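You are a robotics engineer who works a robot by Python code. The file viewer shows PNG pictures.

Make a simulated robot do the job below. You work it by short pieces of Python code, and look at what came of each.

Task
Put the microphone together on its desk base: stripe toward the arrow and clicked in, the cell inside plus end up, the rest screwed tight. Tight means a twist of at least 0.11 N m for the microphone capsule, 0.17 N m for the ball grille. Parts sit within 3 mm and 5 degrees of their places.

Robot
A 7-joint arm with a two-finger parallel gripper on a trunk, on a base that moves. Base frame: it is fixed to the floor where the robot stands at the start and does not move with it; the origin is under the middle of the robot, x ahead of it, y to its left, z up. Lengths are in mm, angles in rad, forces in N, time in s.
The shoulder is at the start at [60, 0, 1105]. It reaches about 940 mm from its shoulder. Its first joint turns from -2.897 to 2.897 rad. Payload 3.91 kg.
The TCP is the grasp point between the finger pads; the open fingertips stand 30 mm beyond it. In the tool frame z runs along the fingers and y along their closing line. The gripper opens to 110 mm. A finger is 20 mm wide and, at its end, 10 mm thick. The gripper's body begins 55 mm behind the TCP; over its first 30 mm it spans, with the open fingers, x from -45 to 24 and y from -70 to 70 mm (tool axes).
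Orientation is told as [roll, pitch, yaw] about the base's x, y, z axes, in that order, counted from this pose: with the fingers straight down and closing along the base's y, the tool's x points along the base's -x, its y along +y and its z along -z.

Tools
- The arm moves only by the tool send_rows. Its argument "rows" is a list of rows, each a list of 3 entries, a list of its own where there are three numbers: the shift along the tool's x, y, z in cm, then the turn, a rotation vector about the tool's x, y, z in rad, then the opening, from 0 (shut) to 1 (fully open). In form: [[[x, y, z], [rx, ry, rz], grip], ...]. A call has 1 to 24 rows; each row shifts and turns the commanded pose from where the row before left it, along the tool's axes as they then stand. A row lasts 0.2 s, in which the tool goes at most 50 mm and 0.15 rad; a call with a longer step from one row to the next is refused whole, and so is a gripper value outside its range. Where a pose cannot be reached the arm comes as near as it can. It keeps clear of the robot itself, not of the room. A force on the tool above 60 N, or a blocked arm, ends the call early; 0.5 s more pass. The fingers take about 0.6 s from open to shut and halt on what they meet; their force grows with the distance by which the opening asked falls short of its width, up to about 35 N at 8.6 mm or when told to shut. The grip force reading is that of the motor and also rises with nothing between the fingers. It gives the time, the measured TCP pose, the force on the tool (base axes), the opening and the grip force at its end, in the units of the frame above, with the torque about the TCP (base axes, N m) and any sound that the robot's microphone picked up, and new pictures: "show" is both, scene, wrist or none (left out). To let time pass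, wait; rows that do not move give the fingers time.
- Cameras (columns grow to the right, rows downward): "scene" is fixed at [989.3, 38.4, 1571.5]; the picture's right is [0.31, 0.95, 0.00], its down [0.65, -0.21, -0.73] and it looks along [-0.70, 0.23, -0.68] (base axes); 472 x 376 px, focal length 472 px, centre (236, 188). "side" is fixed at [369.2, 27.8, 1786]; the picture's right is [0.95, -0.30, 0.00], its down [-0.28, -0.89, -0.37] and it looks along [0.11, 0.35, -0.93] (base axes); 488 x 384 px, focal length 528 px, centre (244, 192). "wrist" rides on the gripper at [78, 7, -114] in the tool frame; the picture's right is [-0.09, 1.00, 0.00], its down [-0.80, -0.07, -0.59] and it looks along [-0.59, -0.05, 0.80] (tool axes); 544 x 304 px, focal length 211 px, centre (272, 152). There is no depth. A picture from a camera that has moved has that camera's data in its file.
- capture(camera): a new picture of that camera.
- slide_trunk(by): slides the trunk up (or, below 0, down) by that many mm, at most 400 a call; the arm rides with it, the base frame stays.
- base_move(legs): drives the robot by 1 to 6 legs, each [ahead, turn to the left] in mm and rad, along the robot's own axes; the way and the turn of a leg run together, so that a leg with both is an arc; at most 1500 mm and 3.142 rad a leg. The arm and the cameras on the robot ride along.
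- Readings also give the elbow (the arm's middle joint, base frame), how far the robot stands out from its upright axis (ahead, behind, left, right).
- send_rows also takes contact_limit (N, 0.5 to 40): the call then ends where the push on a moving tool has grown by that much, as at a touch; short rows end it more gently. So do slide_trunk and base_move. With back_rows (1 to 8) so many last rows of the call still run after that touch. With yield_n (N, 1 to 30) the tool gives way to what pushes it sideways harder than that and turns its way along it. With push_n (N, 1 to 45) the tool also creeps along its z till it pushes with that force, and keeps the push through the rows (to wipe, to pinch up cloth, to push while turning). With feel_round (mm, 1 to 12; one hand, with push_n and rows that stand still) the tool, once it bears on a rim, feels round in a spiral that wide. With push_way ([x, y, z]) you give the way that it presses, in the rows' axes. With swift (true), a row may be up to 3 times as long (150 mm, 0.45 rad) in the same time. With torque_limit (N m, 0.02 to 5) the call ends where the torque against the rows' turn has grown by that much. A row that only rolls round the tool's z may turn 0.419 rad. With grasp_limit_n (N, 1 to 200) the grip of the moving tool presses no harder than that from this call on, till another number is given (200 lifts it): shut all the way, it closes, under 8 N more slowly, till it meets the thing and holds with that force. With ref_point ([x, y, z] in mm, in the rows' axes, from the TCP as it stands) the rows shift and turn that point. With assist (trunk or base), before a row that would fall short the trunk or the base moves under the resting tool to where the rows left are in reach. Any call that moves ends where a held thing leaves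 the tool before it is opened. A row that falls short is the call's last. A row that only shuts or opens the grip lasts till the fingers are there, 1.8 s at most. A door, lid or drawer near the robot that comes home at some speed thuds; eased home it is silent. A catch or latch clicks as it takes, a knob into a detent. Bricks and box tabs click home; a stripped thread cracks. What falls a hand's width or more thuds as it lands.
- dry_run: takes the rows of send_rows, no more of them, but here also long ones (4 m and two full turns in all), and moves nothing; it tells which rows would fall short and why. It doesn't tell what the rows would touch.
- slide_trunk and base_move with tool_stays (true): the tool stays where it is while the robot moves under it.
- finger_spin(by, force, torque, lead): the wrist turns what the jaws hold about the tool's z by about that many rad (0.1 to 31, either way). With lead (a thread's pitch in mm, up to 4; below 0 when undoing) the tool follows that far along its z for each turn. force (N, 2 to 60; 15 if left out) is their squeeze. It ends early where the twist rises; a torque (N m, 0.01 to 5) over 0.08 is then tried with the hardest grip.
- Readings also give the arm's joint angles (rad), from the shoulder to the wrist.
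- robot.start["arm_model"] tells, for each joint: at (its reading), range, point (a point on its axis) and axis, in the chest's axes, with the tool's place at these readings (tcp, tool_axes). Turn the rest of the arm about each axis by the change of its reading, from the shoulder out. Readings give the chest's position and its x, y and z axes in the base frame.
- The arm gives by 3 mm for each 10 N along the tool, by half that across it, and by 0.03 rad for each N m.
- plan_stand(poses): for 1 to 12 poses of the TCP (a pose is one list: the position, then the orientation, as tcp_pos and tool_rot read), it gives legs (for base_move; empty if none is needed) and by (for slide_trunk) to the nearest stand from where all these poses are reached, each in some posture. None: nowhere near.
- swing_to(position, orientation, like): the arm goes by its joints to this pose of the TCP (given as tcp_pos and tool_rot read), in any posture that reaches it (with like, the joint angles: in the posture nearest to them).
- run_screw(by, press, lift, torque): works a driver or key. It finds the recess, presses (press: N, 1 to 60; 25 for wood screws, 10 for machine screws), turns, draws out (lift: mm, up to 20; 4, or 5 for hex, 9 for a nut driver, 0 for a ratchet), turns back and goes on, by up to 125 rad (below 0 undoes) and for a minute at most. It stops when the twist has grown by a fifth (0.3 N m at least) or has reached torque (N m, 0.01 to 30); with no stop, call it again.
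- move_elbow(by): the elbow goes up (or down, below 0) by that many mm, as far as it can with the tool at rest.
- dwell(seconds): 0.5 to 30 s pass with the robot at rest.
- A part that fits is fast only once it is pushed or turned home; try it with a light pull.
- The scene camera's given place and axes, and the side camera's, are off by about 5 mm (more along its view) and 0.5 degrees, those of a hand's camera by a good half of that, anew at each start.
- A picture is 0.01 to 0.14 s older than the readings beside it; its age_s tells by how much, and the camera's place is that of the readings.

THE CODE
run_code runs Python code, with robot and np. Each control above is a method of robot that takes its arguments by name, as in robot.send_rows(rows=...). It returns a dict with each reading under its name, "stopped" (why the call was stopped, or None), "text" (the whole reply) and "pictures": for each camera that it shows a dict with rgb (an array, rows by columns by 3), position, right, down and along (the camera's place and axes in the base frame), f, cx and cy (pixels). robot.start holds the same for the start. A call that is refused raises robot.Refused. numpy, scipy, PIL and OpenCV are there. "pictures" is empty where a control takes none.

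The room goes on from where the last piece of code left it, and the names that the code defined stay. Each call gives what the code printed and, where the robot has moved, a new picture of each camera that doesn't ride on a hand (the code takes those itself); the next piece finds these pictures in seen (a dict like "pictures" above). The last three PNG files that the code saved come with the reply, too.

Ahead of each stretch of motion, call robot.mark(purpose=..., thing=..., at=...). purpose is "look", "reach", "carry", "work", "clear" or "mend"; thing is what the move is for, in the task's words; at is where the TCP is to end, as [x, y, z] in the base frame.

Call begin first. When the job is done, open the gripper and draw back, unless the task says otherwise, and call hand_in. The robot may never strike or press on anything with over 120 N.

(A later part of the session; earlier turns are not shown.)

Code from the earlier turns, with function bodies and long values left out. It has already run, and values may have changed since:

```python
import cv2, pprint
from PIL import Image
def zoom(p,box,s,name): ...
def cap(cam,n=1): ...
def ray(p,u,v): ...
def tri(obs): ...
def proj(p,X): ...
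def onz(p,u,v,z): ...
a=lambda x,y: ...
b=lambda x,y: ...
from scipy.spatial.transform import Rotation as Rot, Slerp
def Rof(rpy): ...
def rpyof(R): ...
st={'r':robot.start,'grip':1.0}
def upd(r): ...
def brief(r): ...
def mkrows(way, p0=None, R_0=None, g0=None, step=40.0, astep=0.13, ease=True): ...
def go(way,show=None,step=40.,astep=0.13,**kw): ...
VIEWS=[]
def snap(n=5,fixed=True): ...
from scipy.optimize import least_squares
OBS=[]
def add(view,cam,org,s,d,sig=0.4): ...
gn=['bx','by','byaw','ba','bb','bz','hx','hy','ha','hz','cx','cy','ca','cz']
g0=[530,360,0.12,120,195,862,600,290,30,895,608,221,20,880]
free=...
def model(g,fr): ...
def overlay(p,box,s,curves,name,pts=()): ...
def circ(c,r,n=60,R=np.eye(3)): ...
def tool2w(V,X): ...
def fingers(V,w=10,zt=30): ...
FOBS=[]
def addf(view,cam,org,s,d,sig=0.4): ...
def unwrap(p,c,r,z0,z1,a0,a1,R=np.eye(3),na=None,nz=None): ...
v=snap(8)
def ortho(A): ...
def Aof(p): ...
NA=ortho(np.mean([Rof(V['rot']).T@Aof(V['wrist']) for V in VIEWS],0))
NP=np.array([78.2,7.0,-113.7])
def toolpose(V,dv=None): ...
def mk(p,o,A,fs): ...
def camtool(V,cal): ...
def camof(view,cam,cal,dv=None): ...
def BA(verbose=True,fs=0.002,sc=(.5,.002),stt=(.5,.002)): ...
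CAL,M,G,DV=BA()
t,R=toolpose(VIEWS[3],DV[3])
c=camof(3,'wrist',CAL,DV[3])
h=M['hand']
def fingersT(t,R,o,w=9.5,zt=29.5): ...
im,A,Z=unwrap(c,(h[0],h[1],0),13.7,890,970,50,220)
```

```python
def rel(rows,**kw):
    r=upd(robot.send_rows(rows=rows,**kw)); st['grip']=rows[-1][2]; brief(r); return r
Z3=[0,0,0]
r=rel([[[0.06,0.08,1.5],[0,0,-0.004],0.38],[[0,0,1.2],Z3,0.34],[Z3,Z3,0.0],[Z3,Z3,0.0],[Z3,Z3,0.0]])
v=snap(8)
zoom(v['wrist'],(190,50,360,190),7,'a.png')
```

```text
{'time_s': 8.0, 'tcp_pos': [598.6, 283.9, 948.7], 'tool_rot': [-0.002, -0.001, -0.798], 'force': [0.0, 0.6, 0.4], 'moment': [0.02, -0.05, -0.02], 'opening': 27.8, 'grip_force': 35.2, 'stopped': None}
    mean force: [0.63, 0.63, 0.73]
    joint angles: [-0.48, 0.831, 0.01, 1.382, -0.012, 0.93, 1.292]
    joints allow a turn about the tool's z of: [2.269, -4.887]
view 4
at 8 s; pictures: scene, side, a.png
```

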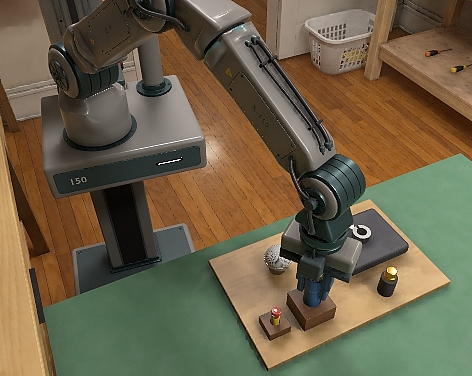

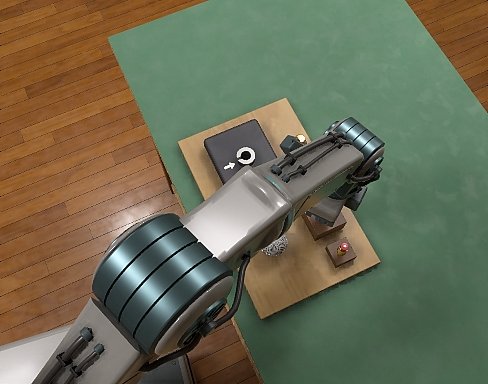

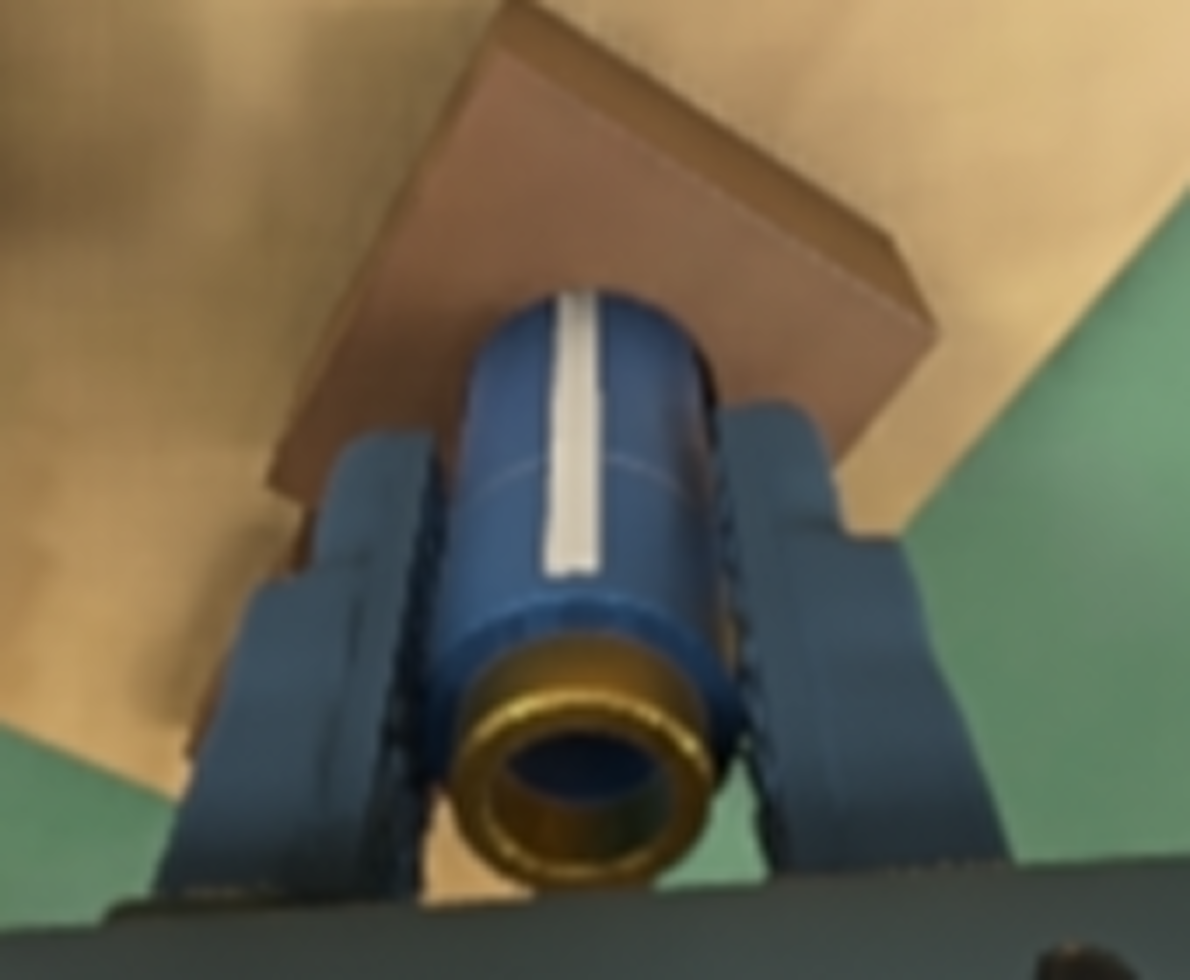

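```python
robot.mark(purpose='carry',thing='microphone handle',at=[498,433,978])
p=st['r']['tcp_pos']
r=go([((p[0],p[1],965),(0,0,-0.80),0,10),((p[0],p[1],1003),(0,0,-0.80),0,20),((585,305,1022),(0,0,-0.68),0),((518,403,1022),(0,0,0.0),0)])
v=snap(8)
zoom(v['wrist'],(190,0,380,160),7,'a.png')
zoom(v['scene'],(310,170,410,270),10,'b.png')
```

```text
{'time_s': 10.7, 'tcp_pos': [521.3, 404.2, 1022.3], 'tool_rot': [-0.003, 0.004, 0.005], 'force': [-0.9, 0.2, -1.6], 'moment': [0.0, 0.02, 0.0], 'opening': 27.8, 'grip_force': 35.0, 'stopped': None}
    joint angles: [-0.604, 0.756, 0.195, 1.309, -0.15, 1.094, 0.813]
    joints allow a turn about the tool's z of: [2.793, -4.363]
view 5
at 11 s; pictures: scene, side, a.png, b.png
```

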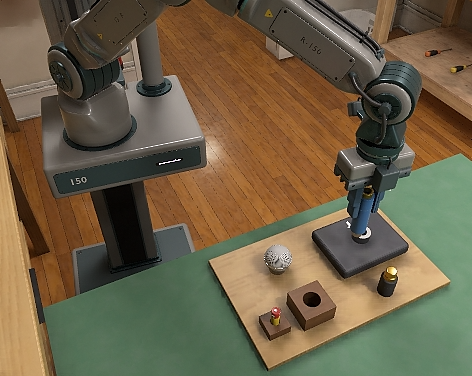

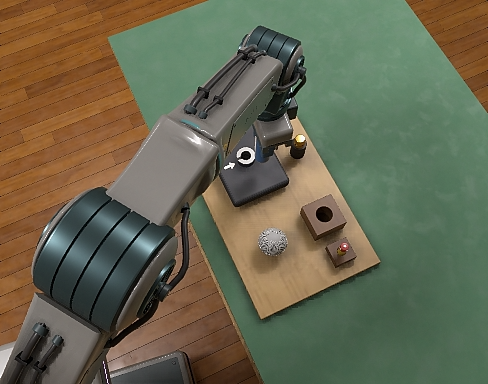

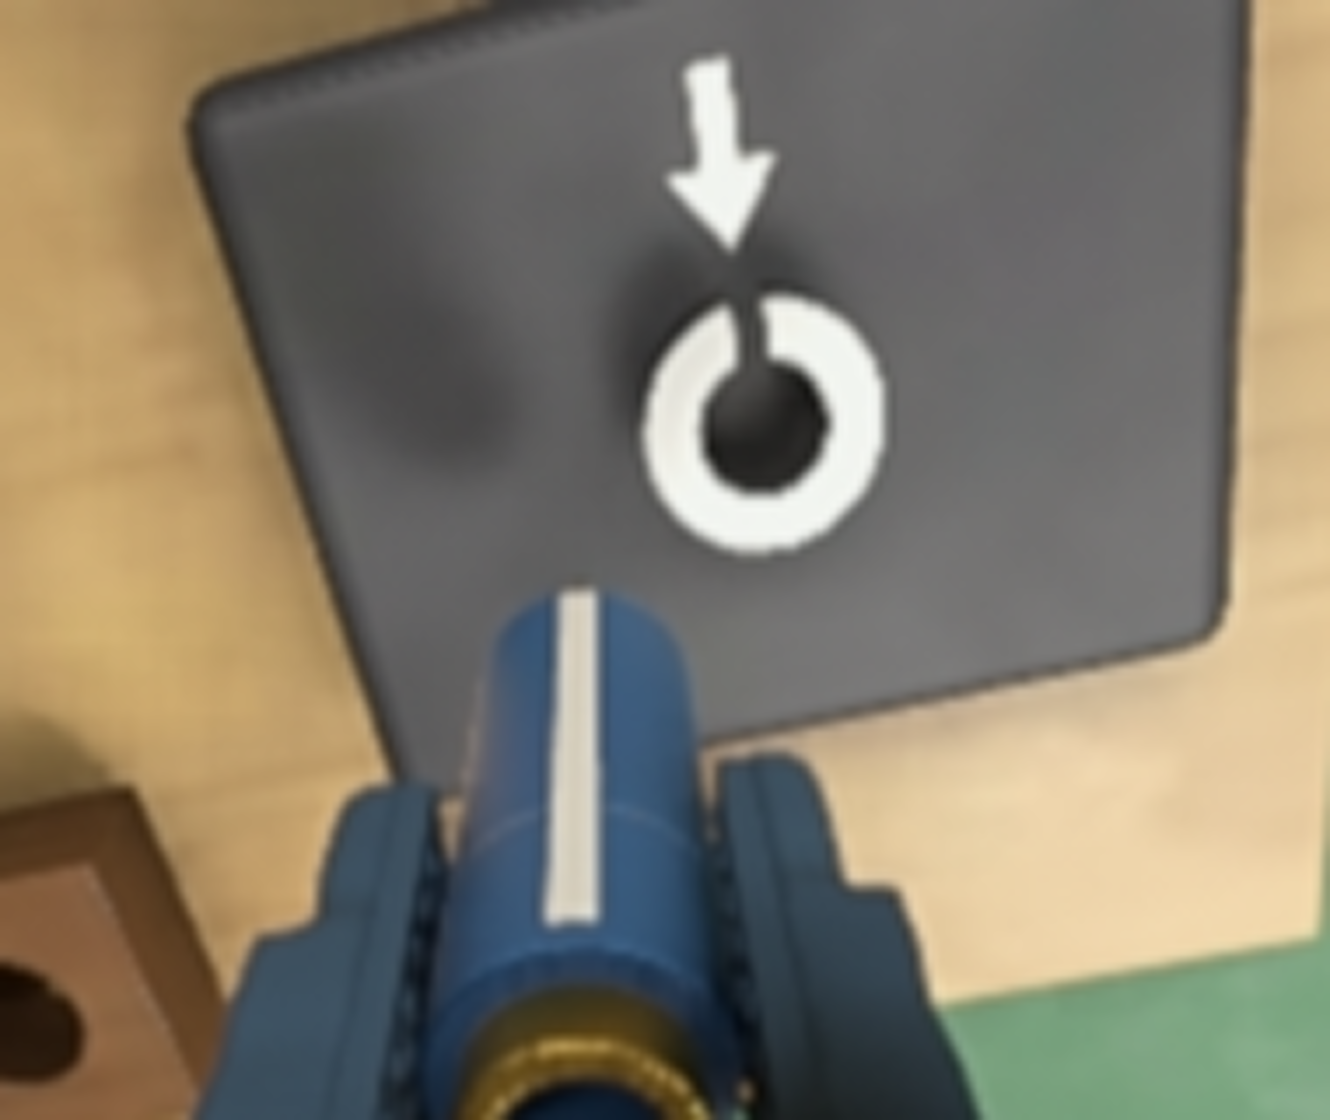

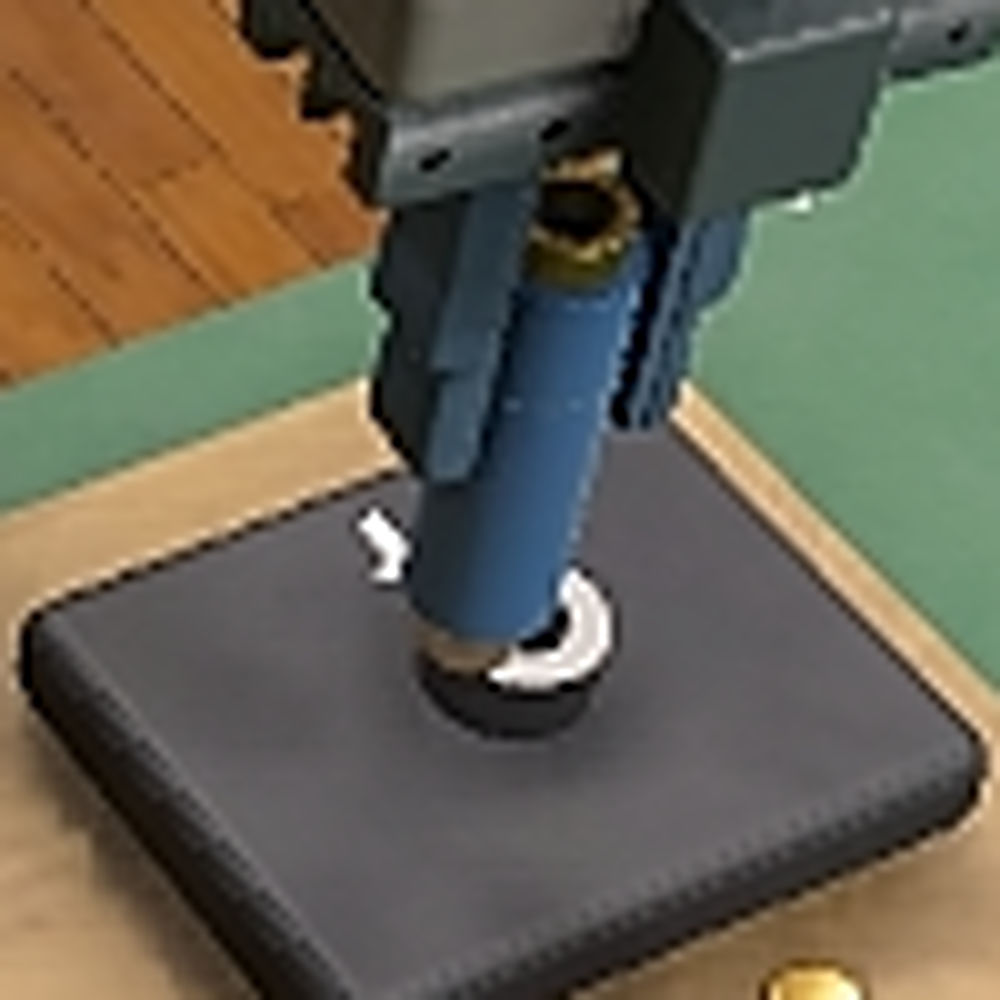

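```python
add(5,'wrist',(190,0),7,dict(sock=(765,424),atail=(705,62),atip=(731,258),Bpp=(1317,937),hpp=(134,787)))
addf(5,'wrist',(190,0),7,{(1,-1):(433,783),(1,1):(716,760)},0.6)
add(4,'wrist',(190,50),7,dict(Hpp=(939,330),hpp=(890,236),Hmm=(266,484),Hmp=(487,43)))
CAL,M,G,DV=BA(sc=(.7,.002),stt=(.4,.002))
from scipy.ndimage import map_coordinates, gaussian_filter1d
def edges(p,uv,nrm,w=2.5,sign=0,chan=None):
    im=p['rgb'].astype(float); s=np.arange(-w-1,w+1.01,0.1)
    Q=uv[:,None,:]+s[None,:,None]*nrm[:,None,:]-0.5
    pr=np.stack([map_coordinates(im[...,k],[Q[...,1],Q[...,0]],order=3,mode='nearest') for k in range(3)],-1)
    d=gaussian_filter1d(pr,4,axis=1,order=1)
    if chan is not None: g=d@np.array(chan,float)
    elif sign: g=sign*d.sum(-1)
    else: g=np.linalg.norm(d,axis=-1)
    g[:,:10]=-1e9;g[:,-10:]=-1e9
    i=g.argmax(1); ok=(i>10)&(i<len(s)-11)
    return uv+s[i][:,None]*nrm,g.max(1)*10*ok
def circ_edges(p,c,r,a0=0,a1=360,n=60,R=np.eye(3),**kw):
    t=np.radians(np.linspace(a0,a1,n));f=lambda t,r:np.array(c)+np.stack([r*np.cos(t),r*np.sin(t),0*t],1)@R.T
    uv=proj(p,f(t,r));tg=proj(p,f(t+1e-3,r))-uv;nr=np.stack([tg[:,1],-tg[:,0]],1);nr/=np.linalg.norm(nr,axis=1)[:,None]
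    nr*=np.sign(((proj(p,f(t,r+.1))-uv)*nr).sum(1))[:,None]
    return edges(p,uv,nr,**kw)
def fitcirc(p,c,r,a0=0,a1=360,fixr=False,**kw):
    c=np.array(c,float)
    for it in range(3):
        e,g=circ_edges(p,c,r,a0,a1,**kw); e=e[g>0.3*np.median(g)]
        X=np.array([onz(p,u,v,c[2]) for u,v in e])[:,:2]
        s=least_squares(lambda x:np.linalg.norm(X-x[:2],axis=1)-(r if fixr else x[2]),[c[0],c[1],r],loss='soft_l1',f_scale=.2)
        c[:2]=s.x[:2]; r=r if fixr else s.x[2]
    return c.round(2),round(r,2),round(float(np.std(s.fun)),2)
for vw,cam in((5,'wrist'),(0,'scene'),(0,'side'),(0,'wrist')):
    c=camof(vw,cam,CAL,DV[vw])
    print(vw,cam,fitcirc(c,M['sock'],18,-150,160,sign=-1),fitcirc(c,M['sock'],9.5,-140,150,sign=1))
c=camof(5,'wrist',CAL,DV[5])
def topdown(p,c,z,half,s):
    g=np.arange(-half,half,1/s)+.5/s; XX,YY=np.meshgrid(c[0]+g,c[1]-g); X=np.stack([XX,YY,0*XX+z],-1)
    uv=(proj(p,X)-.5).astype(np.float32); return cv2.remap(p['rgb'],uv[...,0],uv[...,1],cv2.INTER_CUBIC)
Image.fromarray(topdown(c,M['sock'],M['sock'][2],25,20)).save('a.png')
im=topdown(c,M['sock'],M['sock'][2],25,20)[...,1].astype(float)
for rr in(11.5,13,14.5,16):
    A=np.arange(160,215,.1);pr=map_coordinates(im,[500-20*rr*np.sin(np.radians(A))-.5,500+20*rr*np.cos(np.radians(A))-.5],order=1)
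    m=pr<(pr.max()+pr.min())/2; print(rr,A[m].mean(),np.radians(m.sum()*.1)*rr)
for (x1,y1),(x2,y2),z in[((205,190),(397,775),885),((1247,30),(1228,590),885),((720,745),(1190,645),885)]:
    A_=onz(c,190+x1/7,y1/7,z);B_=onz(c,190+x2/7,y2/7,z);print(np.degrees(np.arctan2(*(B_-A_)[1::-1])))
d=M['atip']-M['atail'];print(np.degrees(np.arctan2(d[1],d[0])))
zoom(VIEWS[5]['side'],(225,110,305,190),12,'b.png')
```

```text
cost 292.609102019458 93
{'wrist': array([-2.8361, -0.6109,  1.6722,  0.0021, -0.002 , -0.0024,  0.0002]), 'scene': array([ 3.8147, -7.9314,  3.4827, -0.0023, -0.0093,  0.0056, -0.0004]), 'side': array([-1.3178,  0.6386,  0.6668,  0.0025,  0.0013,  0.0005, -0.0001])}
sd wrist [0.5655 0.2792 0.9751 0.0021 0.0016 0.0016 0.0019] fg [-0.1496  0.4483 -0.0591]
{'bx': 530.035, 'by': 350.836, 'byaw': 0.137, 'ba': 119.129, 'bb': 188.592, 'bz': 862.724, 'hx': 599.289, 'hy': 284.751, 'ha': 29.381, 'hz': 896.702, 'cx': 609.064, 'cy': 215.607, 'ca': 19.211, 'cz': 879.738}
hand [599.3 285.1 968.9] [0.3 0.4 1. ]
cell [608.4 215.9 910.6] [0.5 0.5 1.2]
caps [603.2 429.9 920.3] [0.7 0.8 1.4]
sock [498.6 432.8 908. ] [0.5 0.6 1.3]
ball [495.8 265.4 892. ] [0.7 0.7 1.7]
atail [455.1 426.5 893. ] [0.6 0.6 1.4]
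atip [478.7 429.3 893.7] [0.6 0.6 1.6]
0 vs cam [ 0.6801  0.523   0.2188  0.0005 -0.0008 -0.0017] vs tcp [0.03 0.02 0.05] [ 0.002  -0.0012 -0.0001]
1 vs cam [-0.2657  0.8676 -0.0647  0.0003  0.0013  0.0007] vs tcp [-0.07 -0.3  -0.15] [-0.      0.0008 -0.0029]
2 vs cam [-0.0337  0.3934  0.1141  0.0002 -0.0008  0.0003] vs tcp [ 0.14 -0.05 -0.12] [-0.0003  0.0004 -0.0006]
3 vs cam [-0.7059 -1.5602 -0.1235 -0.0012  0.0002 -0.0006] vs tcp [ 0.33 -0.12  0.33] [-0.0014 -0.0002  0.0022]
4 vs cam [-0.3771 -0.3399 -2.0864  0.001   0.0013 -0.0016] vs tcp [0.19 0.01 0.24] [-0.0001 -0.0014  0.0004]
5 vs cam [ 0.1276  0.5832 -0.0524 -0.0004  0.002   0.0013] vs tcp [-0.5   0.21  0.02] [ 0.0011 -0.0015  0.0013]
(0, 'scene', 'Cpp') [ 0.01 -1.01]
(5, 'wrist', 'hpp') [13.96 32.77]
(4, 'wrist', 'Hmp') [1.36 0.57]
5 wrist (array([499.51, 432.66, 907.98]), np.float64(17.36), 0.13) (array([499.39, 432.61, 907.98]), np.float64(9.19), 0.13)
0 scene (array([498.73, 432.58, 907.98]), np.float64(17.1), 0.3) (array([498.64, 432.65, 907.98]), np.float64(9.41), 0.26)
0 side (array([498.95, 432.48, 907.98]), np.float64(17.19), 0.26) (array([499.06, 432.61, 907.98]), np.float64(9.36), 0.19)
0 wrist (array([498.98, 432.54, 907.98]), np.float64(17.47), 0.27) (array([499.01, 432.85, 907.98]), np.float64(8.73), 0.29)
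11.5 188.64999999999839 4.4156830075456535
13 188.39999999999839 4.515166774909331
14.5 189.09999999999835 4.428772976935611
16 188.99999999999838 4.998622977711761
8.375605360745976
8.099944528974262
98.39929979575118
6.854155870246238
at 11 s; pictures: a.png, b.png
```

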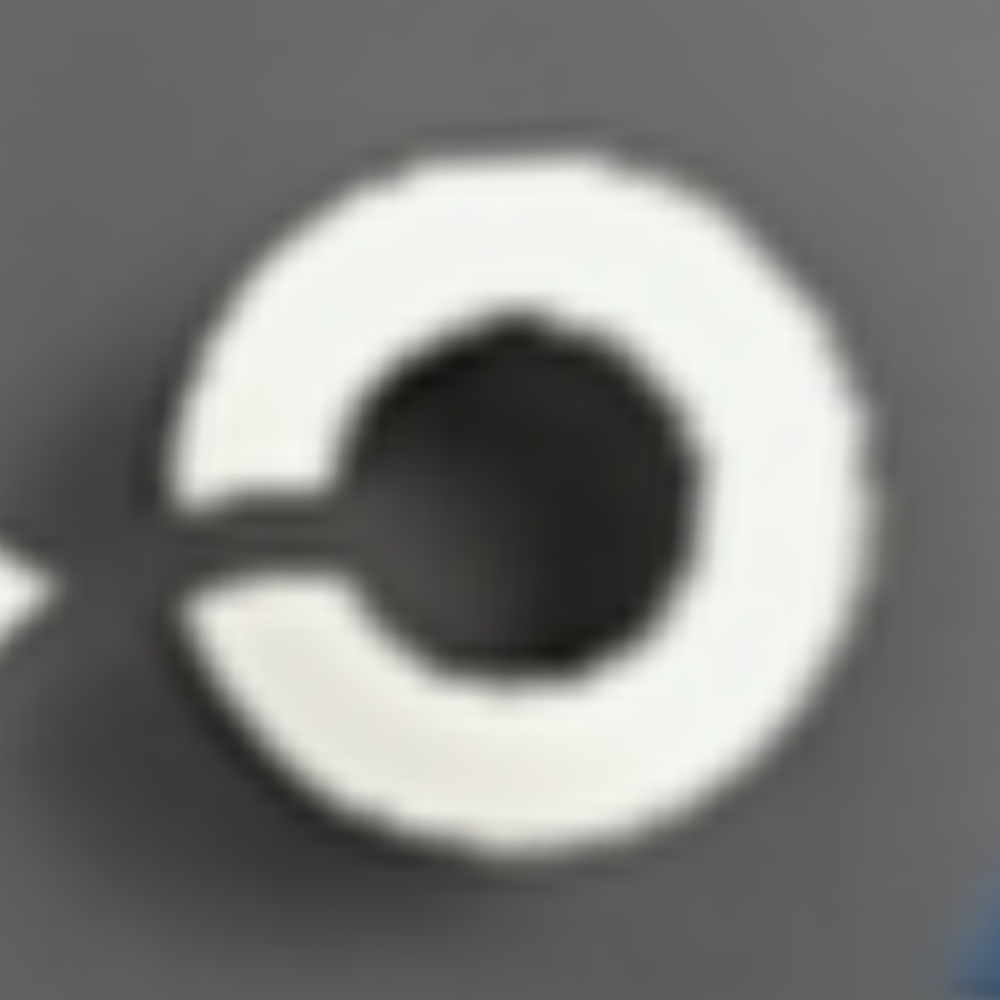

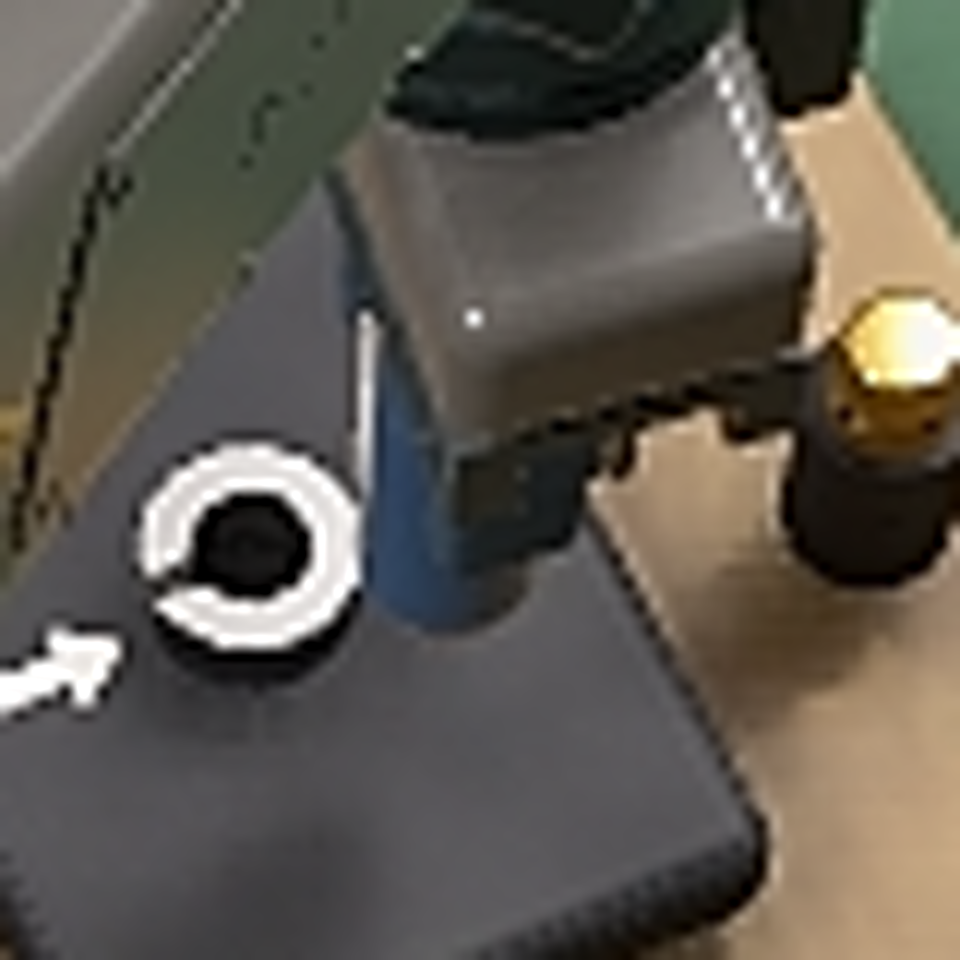

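```python
OBS[:]=[o if not(o[0]==5 and o[2]=='hpp') else (5,'wrist','hmp')+o[3:] for o in OBS]
for i,o in enumerate(OBS):
    if o[2]=='sock':
        c=camof(o[0],o[1],CAL,DV[o[0]])
        if o[0]!=1:
            cc=(fitcirc(c,M['sock'],17.3,-150,160,sign=-1)[0]+fitcirc(c,M['sock'],9.2,-140,150,sign=1)[0])/2
            u,v=proj(c,cc); OBS[i]=o[:3]+(u,v,0.2)
CAL,M,G,DV=BA(sc=(.7,.002),stt=(.4,.002))
def sil(p,P0,P1,r,n=20):
    P0=np.array(P0,float);P1=np.array(P1,float);ax=(P1-P0)/np.linalg.norm(P1-P0)
    d=p['position']-P0;d=d-ax*(d@ax);D=np.linalg.norm(d);e1=d/D;e2=np.cross(ax,e1);ca=r/D;sa=np.sqrt(1-ca*ca)
    L=P0+np.linspace(0,1,n)[:,None]*(P1-P0)
    return [L+r*(ca*e1+s*sa*e2) for s in(1,-1)]
t,R=toolpose(VIEWS[5],DV[5])
def T(X): return t+np.array(X,float)@R.T
def cyl(c,x,y,z0,z1,r): return [circ(T((x,y,z0)),r,R=R),circ(T((x,y,z1)),r,R=R)]+sil(c,T((x,y,z0)),T((x,y,z1)),r)
for cam,box,s,nm in(('wrist',(220,70,330,185),10,'a.png'),('scene',(335,175,390,250),15,'b.png'),('side',(240,125,290,175),18,'c.png')):
    c=camof(5,cam,CAL,DV[5])
    overlay(c,box,s,cyl(c,.5,0,-11,70,13.9)+[circ(T((.5,0,-20)),10.9,R=R),circ(T((.5,0,86)),8.8,R=R),T([(14.5,0,-5),(14.5,0,70)])],nm)
```

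```text
cost 65.30134317356793 93
{'wrist': array([-2.8684, -0.4371,  1.3034,  0.0032, -0.0031, -0.0013, -0.0007]), 'scene': array([ 5.2481, -7.8893,  2.9734, -0.0004, -0.01  ,  0.0054, -0.0003]), 'side': array([-1.486 ,  1.1217,  1.8204,  0.0017,  0.0013,  0.0004, -0.0002])}
sd wrist [0.5645 0.2623 0.9557 0.0021 0.0015 0.0015 0.0019] fg [-0.1299  0.5412 -0.022 ]
{'bx': 529.759, 'by': 350.863, 'byaw': 0.137, 'ba': 119.252, 'bb': 188.534, 'bz': 862.872, 'hx': 599.34, 'hy': 284.941, 'ha': 29.472, 'hz': 896.678, 'cx': 608.95, 'cy': 215.642, 'ca': 19.245, 'cz': 879.691}
hand [599.4 285.3 969. ] [0.4 0.4 1. ]
cell [608.3 215.9 910.6] [0.5 0.5 1.2]
caps [603.1 430.  920.5] [0.7 0.8 1.4]
sock [498.6 432.6 908.5] [0.5 0.4 1.1]
ball [495.5 265.5 892. ] [0.7 0.7 1.7]
atail [454.4 426.6 893.2] [0.6 0.6 1.4]
atip [478.  429.3 894. ] [0.6 0.6 1.6]
0 vs cam [ 0.6275  0.5362  0.2443  0.0006 -0.0007 -0.0011] vs tcp [-0.02  0.03  0.08] [ 0.0021 -0.0011  0.0005]
1 vs cam [-0.1729  0.9235 -0.1093 -0.      0.0008  0.001 ] vs tcp [ 0.03 -0.25 -0.2 ] [-0.0002  0.0004 -0.0026]
2 vs cam [ 0.0306  0.3715  0.1765 -0.     -0.0008  0.0005] vs tcp [ 0.21 -0.07 -0.06] [-0.0003  0.0002 -0.0004]
3 vs cam [-0.6147 -1.5104 -0.1138 -0.0011  0.0001 -0.0005] vs tcp [ 0.42 -0.07  0.34] [-0.0013 -0.0003  0.0024]
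4 vs cam [-0.3132 -0.2396 -2.0737  0.0011  0.0012 -0.0015] vs tcp [0.25 0.11 0.25] [ 0.0001 -0.0014  0.0004]
5 vs cam [-0.2796  0.3952 -0.1158 -0.0004  0.0031 -0.0004] vs tcp [-0.9   0.02 -0.05] [ 0.0012 -0.0003 -0.0003]
(0, 'wrist', 'Bmm') [0.59 1.  ]
(4, 'wrist', 'Hmp') [1.31 0.52]
at 11 s; pictures: a.png, b.png, c.png
```

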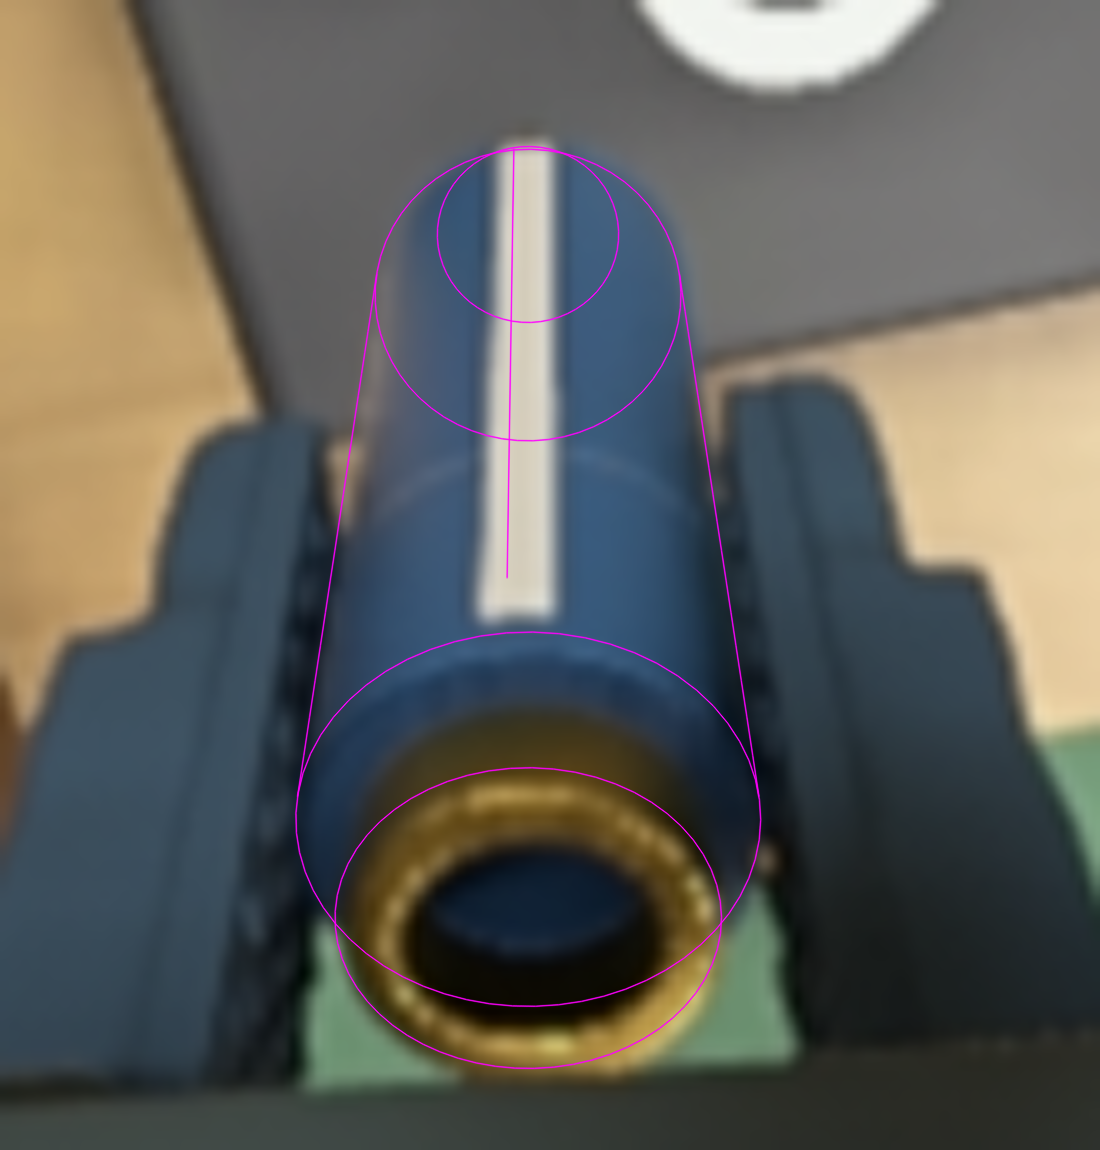

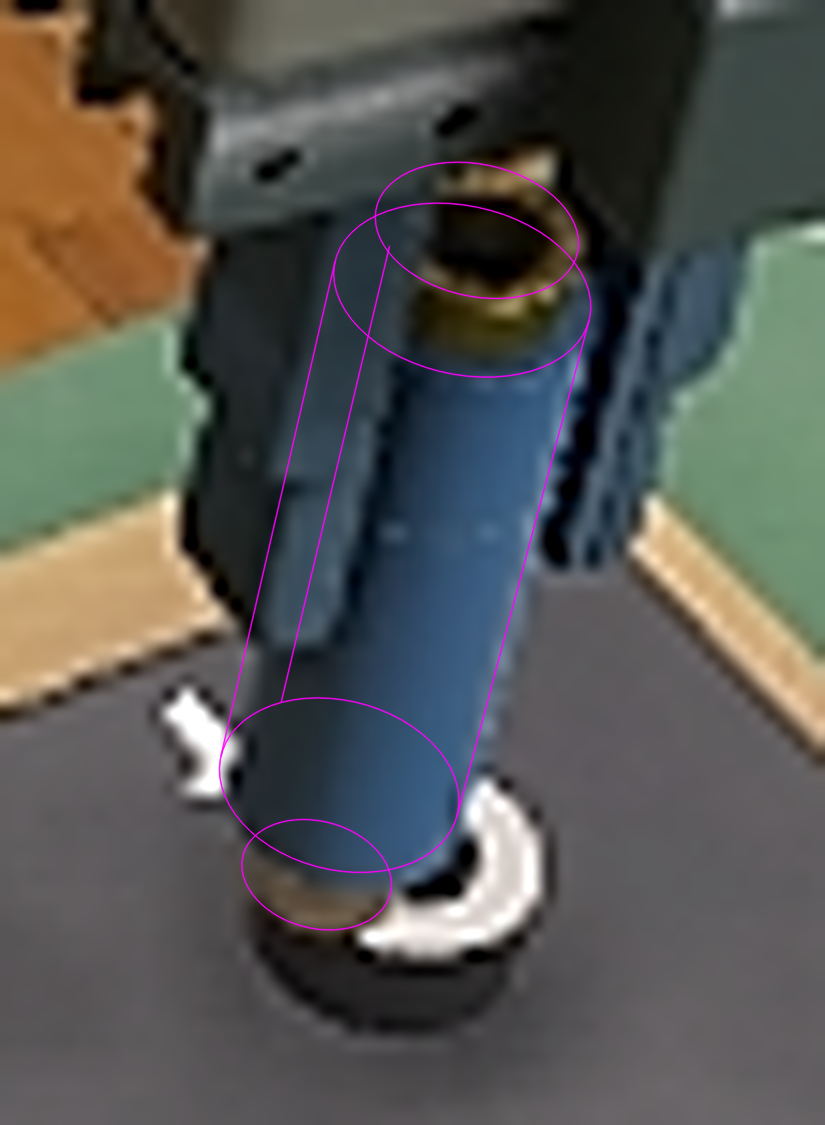

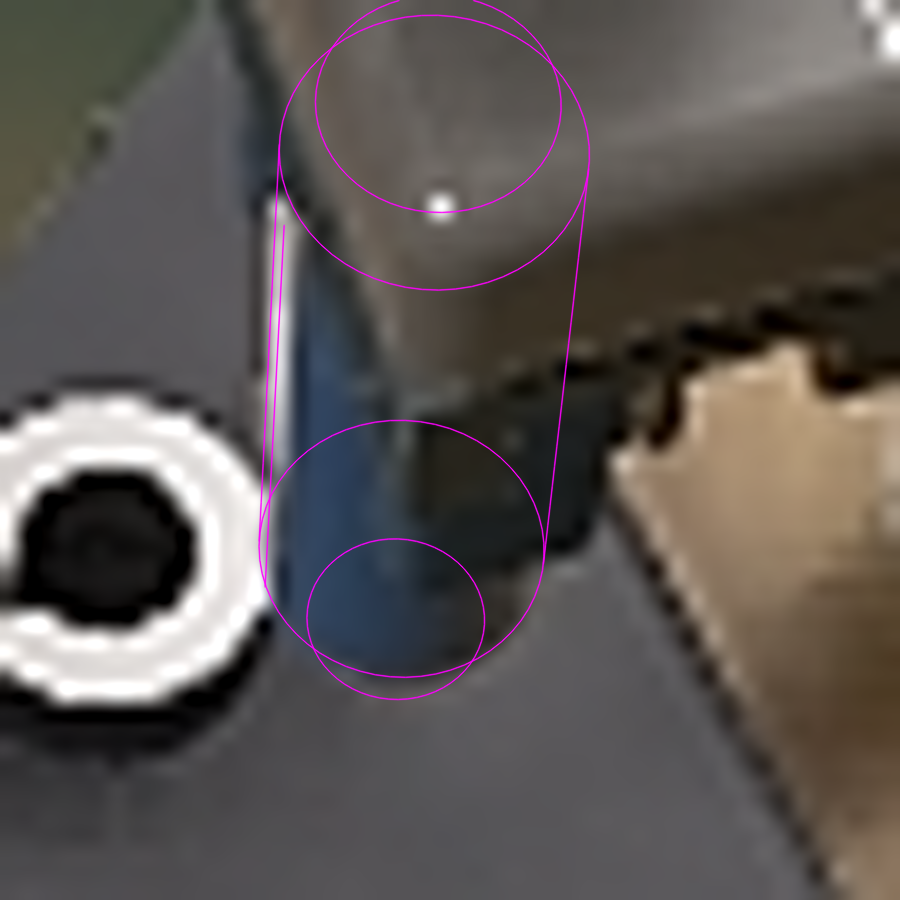

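```python
ct=camtool(VIEWS[5],CAL)
def line_edges(p,L,out,**kw):
    uv=proj(p,L);tg=uv[-1]-uv[0];n=np.array([tg[1],-tg[0]]);n/=np.linalg.norm(n)
    if n@(uv.mean(0)-proj(p,out))<0:n=-n
    return edges(p,uv,np.tile(n,(len(uv),1)),**kw)
def onx(p,u,v,x):
    o,d=ray(p,u,v);return o+d*(x-o[0])/d[0]
for V in (VIEWS[5],VIEWS[4]):
  ct=camtool(V,CAL)
  for z0,z1 in((40,50),(55,68)):
    ys=[]
    for L in sil(ct,(0,.3,z0),(0,.3,z1),13.9,12):
        e,g=line_edges(ct,L,(0,.3,(z0+z1)/2),chan=(1,0,-1),w=2)
        ys.append(np.median([onx(ct,u,v,L[0][0])[1] for u,v in e])-L[0][1])
    print('sil',z0,z1,np.round(ys,2),'centre y',.3+np.mean(ys))
  for z0,z1 in((-5,10),(15,35),(40,50),(55,68)):
    ys=[]
    for s in(1,-1):
        L=np.array([(14.3,.6+s*2.2,z) for z in np.linspace(z0,z1,12)])
        e,g=line_edges(ct,L,(14.3,.6,(z0+z1)/2),sign=-1,w=2)
        ys.append(np.median([onx(ct,u,v,14.3)[1] for u,v in e]))
    print('stripe',z0,z1,np.round(ys,2),np.mean(ys).round(2))
ct=camtool(VIEWS[5],CAL)
e,g=circ_edges(ct,(0,.3,72),13.9,-75,75,40,chan=(1,0,-1));X=np.array([onz(ct,u,v,72) for u,v in e]);X=X[abs(X[:,1])>4.5]
s=least_squares(lambda x:np.linalg.norm(X[:,:2]-x[:2],axis=1)-x[2],[0,0,14],loss='soft_l1',f_scale=.2);print(s.x)
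print(fitcirc(ct,(0,0,-20),7.9,-180,180,sign=1))
```

```text
sil 40 50 [-0.4   1.66] centre y 0.9282862267848062
sil 55 68 [0.04 1.78] centre y 1.2118768480150532
stripe -5 10 [ 2.8  -1.41] 0.69
stripe 15 35 [ 2.94 -1.46] 0.74
stripe 40 50 [ 3.11 -1.21] 0.95
stripe 55 68 [ 3.22 -1.27] 0.98
sil 40 50 [-1.01  0.08] centre y -0.16363125375255178
sil 55 68 [1.09 0.18] centre y 0.9335652455878052
stripe -5 10 [ 2.86 -1.47] 0.69
stripe 15 35 [ 3.04 -1.46] 0.79
stripe 40 50 [ 3.11 -1.21] 0.95
stripe 55 68 [ 3.06 -0.19] 1.44
[ 1.434   1.0409 12.7795]
(array([  0.55,   0.64, -20.  ]), np.float64(8.29), 0.51)
at 11 s; pictures: none, as the robot has not moved
```

```python
def goe(way,vi=None,step=40.,astep=0.13,**kw):
    # start from the fitted pose of view vi
    t,R=toolpose(VIEWS[vi],DV[vi]) if vi is not None else (None,None)
    rows=mkrows(way,p0=t,R_0=R,step=step,astep=astep); return rel(rows,**kw)
r=goe([((501,429,1010),(0,0,0.13),0,20),((499.4,431.8,1001),(0,0,0.147),0,6)],5)
v=snap(8)
zoom(v['wrist'],(200,0,350,130),8,'a.png')
zoom(v['scene'],(330,190,400,260),14,'b.png')
```

```text
{'time_s': 12.0, 'tcp_pos': [497.6, 432.2, 1001.3], 'tool_rot': [0.0, -0.005, 0.14], 'force': [0.6, 0.0, -1.8], 'moment': [-0.02, 0.01, 0.02], 'opening': 27.8, 'grip_force': 34.8, 'stopped': None}
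    joint angles: [-0.649, 0.784, 0.222, 1.325, -0.183, 1.049, 0.757]
    joints allow a turn about the tool's z of: [2.793, -4.189]
view 6
at 12 s; pictures: scene, side, a.png, b.png
```

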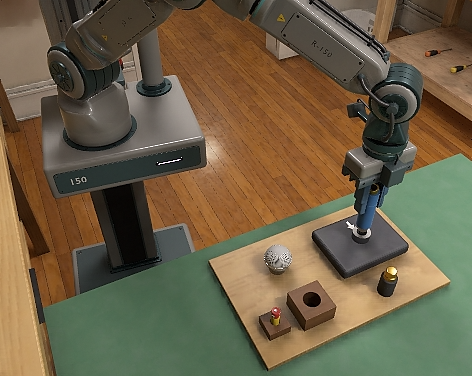

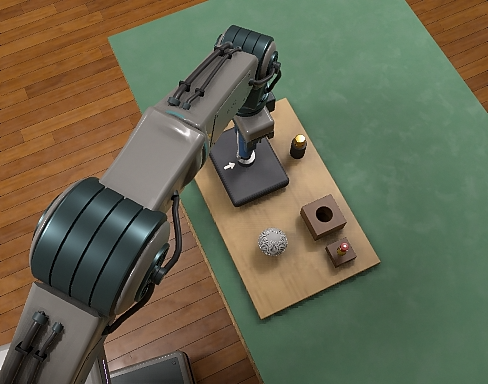

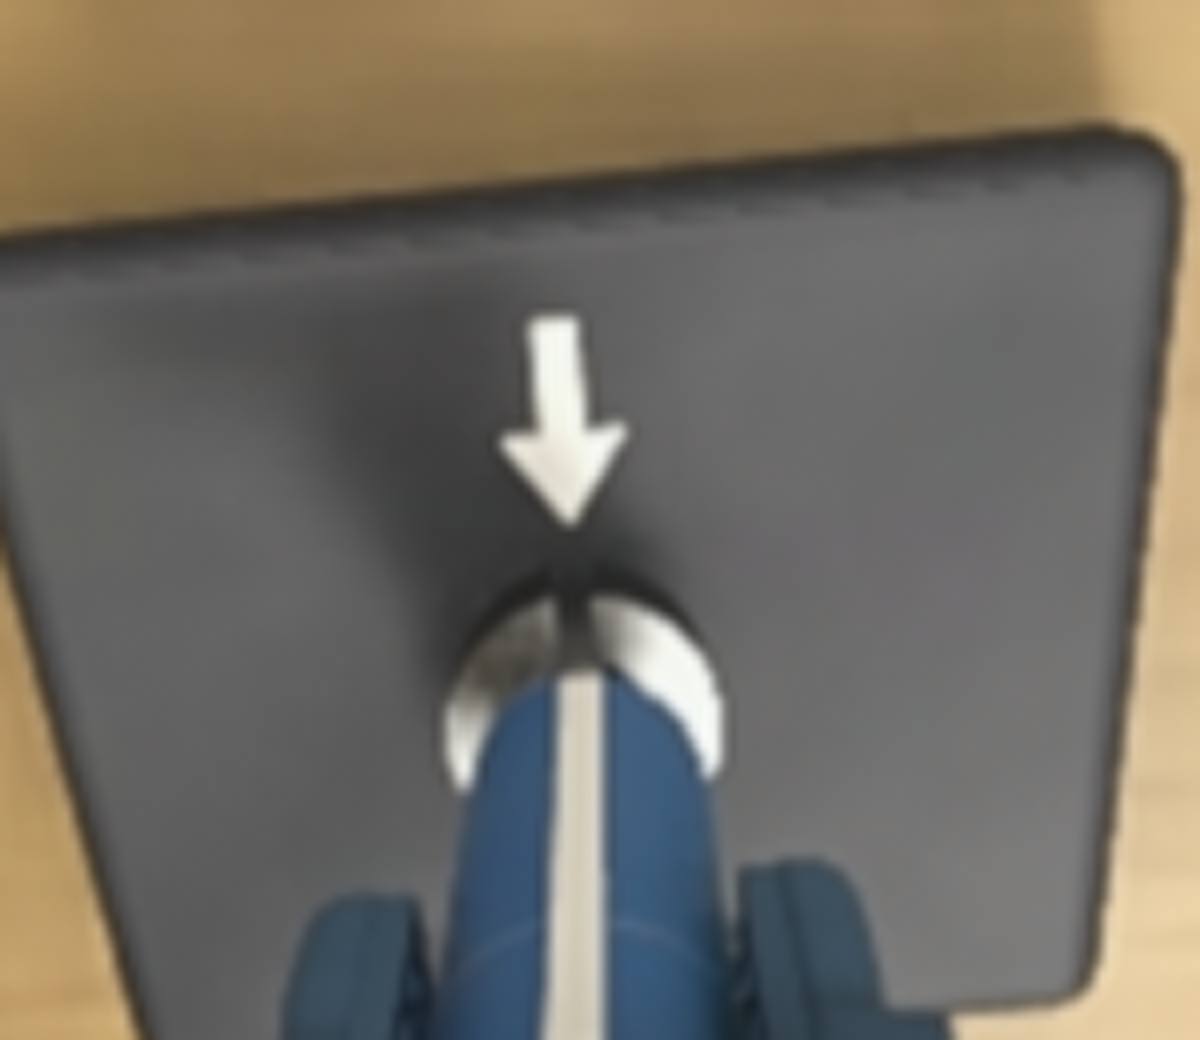

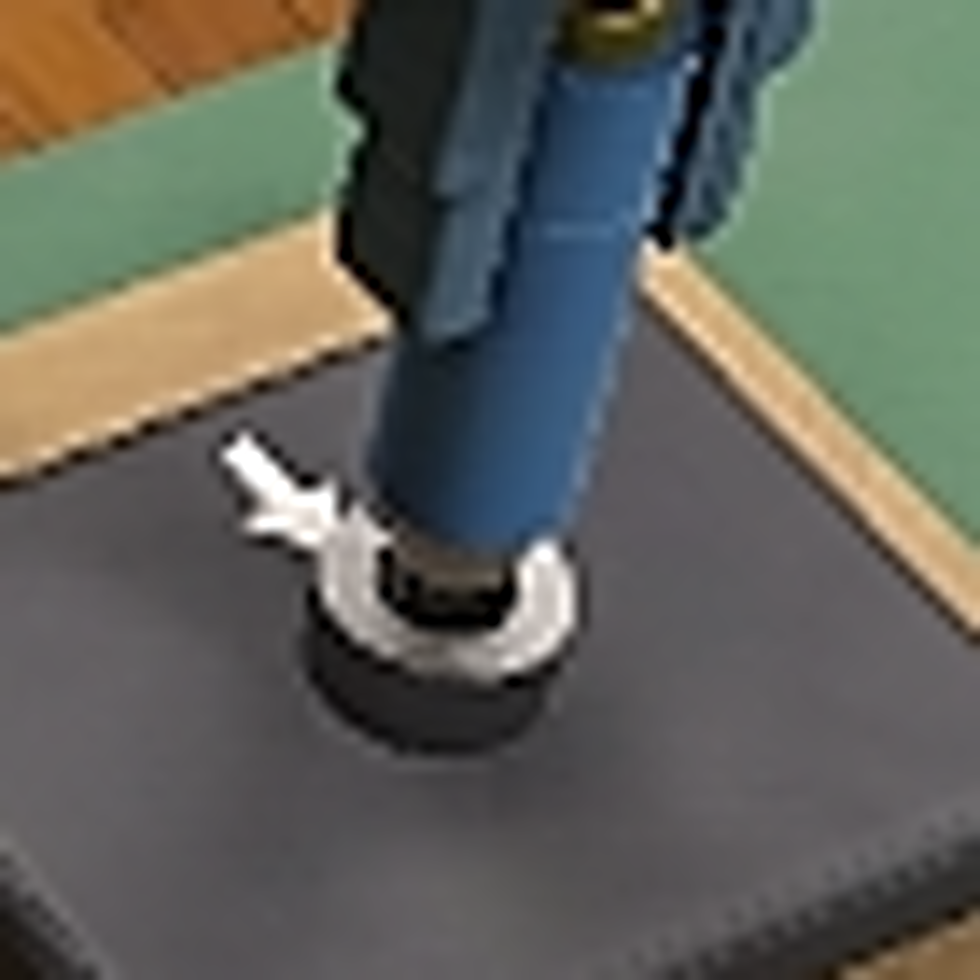

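```python
add(6,'wrist',(200,0),8,dict(atail=(553,317),atip=(570,532)))
CAL,M,G,DV=BA(False,sc=(.7,.002),stt=(.4,.002))
c=camof(6,'wrist',CAL,DV[6])
def fitarc(p,c,r,arcs,fixr=True,R=np.eye(3),**kw):
    c=np.array(c,float)
    for it in range(3):
        E=[circ_edges(p,c,r,a0,a1,max(8,int((a1-a0)/4)),**kw) for a0,a1 in arcs];e=np.vstack([x[0] for x in E]);g=np.hstack([x[1] for x in E]); e=e[g>0.2*np.median(g)]
        X=np.array([onz(p,u,v,c[2]) for u,v in e])[:,:2]
        s=least_squares(lambda x:np.linalg.norm(X-x[:2],axis=1)-(r if fixr else x[2]),[c[0],c[1],r],loss='soft_l1',f_scale=.2)
        c[:2]=s.x[:2]; r=r if fixr else s.x[2]
    return c.round(2),round(float(r),2),round(float(np.std(s.fun)),2)
print(fitarc(c,M['sock'],17.3,[(75,172),(205,300)],sign=-1),fitarc(c,M['sock'],17.3,[(75,172),(205,300)],fixr=False,sign=-1))
cc=fitarc(c,M['sock'],17.3,[(75,172),(205,300)],sign=-1)[0];u,v=proj(c,cc);OBS.append((6,'wrist','sock',u,v,0.25))
CAL,M,G,DV=BA(sc=(.7,.002),stt=(.4,.002))
t,R=toolpose(VIEWS[6],DV[6]);print(t,rpyof(R),'socket in tool',R.T@(M['sock']-t), 'arrow',R.T@(M['atail']-t),R.T@(M['atip']-t))
for cam,box,s,nm in(('wrist',(230,50,320,140),12,'a.png'),('scene',(335,195,390,255),17,'b.png'),('side',(222,125,272,175),18,'c.png')):
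    c=camof(6,cam,CAL,DV[6])
    overlay(c,box,s,cyl(c,.5,.9,-11,72,13.9)+[circ(T((.5,.9,86)),8.8,R=R),circ(M['sock'],17.3),circ(M['sock'],9.2)],nm)
```

```text
cost 66.27930844422627 95
(array([498.76, 432.58, 908.49]), 17.3, 0.14) (array([498.69, 432.58, 908.49]), 17.25, 0.14)
cost 66.35451501099271 96
{'wrist': array([-2.8709, -0.4339,  1.274 ,  0.0033, -0.0032, -0.0011, -0.0007]), 'scene': array([ 5.2329, -8.0812,  2.966 , -0.0004, -0.0097,  0.0055, -0.0004]), 'side': array([-1.4967,  1.073 ,  1.8606,  0.0018,  0.0013,  0.0006, -0.0002])}
sd wrist [0.5632 0.2618 0.9407 0.0021 0.0015 0.0014 0.0019] fg [-0.129   0.5466 -0.0214]
{'bx': 529.783, 'by': 350.918, 'byaw': 0.136, 'ba': 119.258, 'bb': 188.558, 'bz': 862.885, 'hx': 599.347, 'hy': 284.96, 'ha': 29.474, 'hz': 896.697, 'cx': 608.947, 'cy': 215.656, 'ca': 19.246, 'cz': 879.7}
hand [599.4 285.3 969. ] [0.3 0.4 1. ]
cell [608.3 215.9 910.6] [0.5 0.5 1.2]
caps [603.2 430.  920.5] [0.7 0.7 1.3]
sock [498.6 432.6 908.6] [0.4 0.3 1. ]
ball [495.5 265.5 892. ] [0.7 0.7 1.7]
atail [454.4 426.6 893.2] [0.5 0.4 1.3]
atip [478.1 429.5 893.8] [0.5 0.4 1.4]
0 vs cam [ 0.6252  0.5384  0.2446  0.0006 -0.0006 -0.0011] vs tcp [-0.02  0.03  0.08] [ 0.0021 -0.001   0.0005]
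1 vs cam [-0.1666  0.93   -0.1045 -0.      0.0008  0.001 ] vs tcp [ 0.03 -0.24 -0.19] [-0.0002  0.0003 -0.0026]
2 vs cam [ 0.0327  0.3699  0.181  -0.0001 -0.0008  0.0005] vs tcp [ 0.21 -0.08 -0.06] [-0.0003  0.0001 -0.0004]
3 vs cam [-0.6053 -1.5084 -0.1108 -0.0012  0.     -0.0005] vs tcp [ 0.43 -0.07  0.34] [-0.0013 -0.0003  0.0024]
4 vs cam [-0.3052 -0.2354 -2.0722  0.0011  0.0012 -0.0015] vs tcp [0.26 0.11 0.25] [ 0.0001 -0.0014  0.0004]
5 vs cam [-0.231   0.4276 -0.0995 -0.0003  0.0031 -0.0004] vs tcp [-0.86  0.06 -0.03] [ 0.0013 -0.0004 -0.0004]
6 vs cam [-0.2331 -0.2375 -0.661  -0.0003  0.0009 -0.0003] vs tcp [0.02 0.02 0.16] [ 0.0001 -0.0008  0.0003]
(4, 'wrist', 'Hmp') [1.32 0.52]
[ 497.619   432.2203 1001.4596] [ 0.0001 -0.0058  0.1403] socket in tool [-0.5277  0.2322 92.9035] arrow [ 44.227    0.4756 107.9878] [ 20.3691   0.0626 107.5381]
at 12 s; pictures: a.png, b.png, c.png
```

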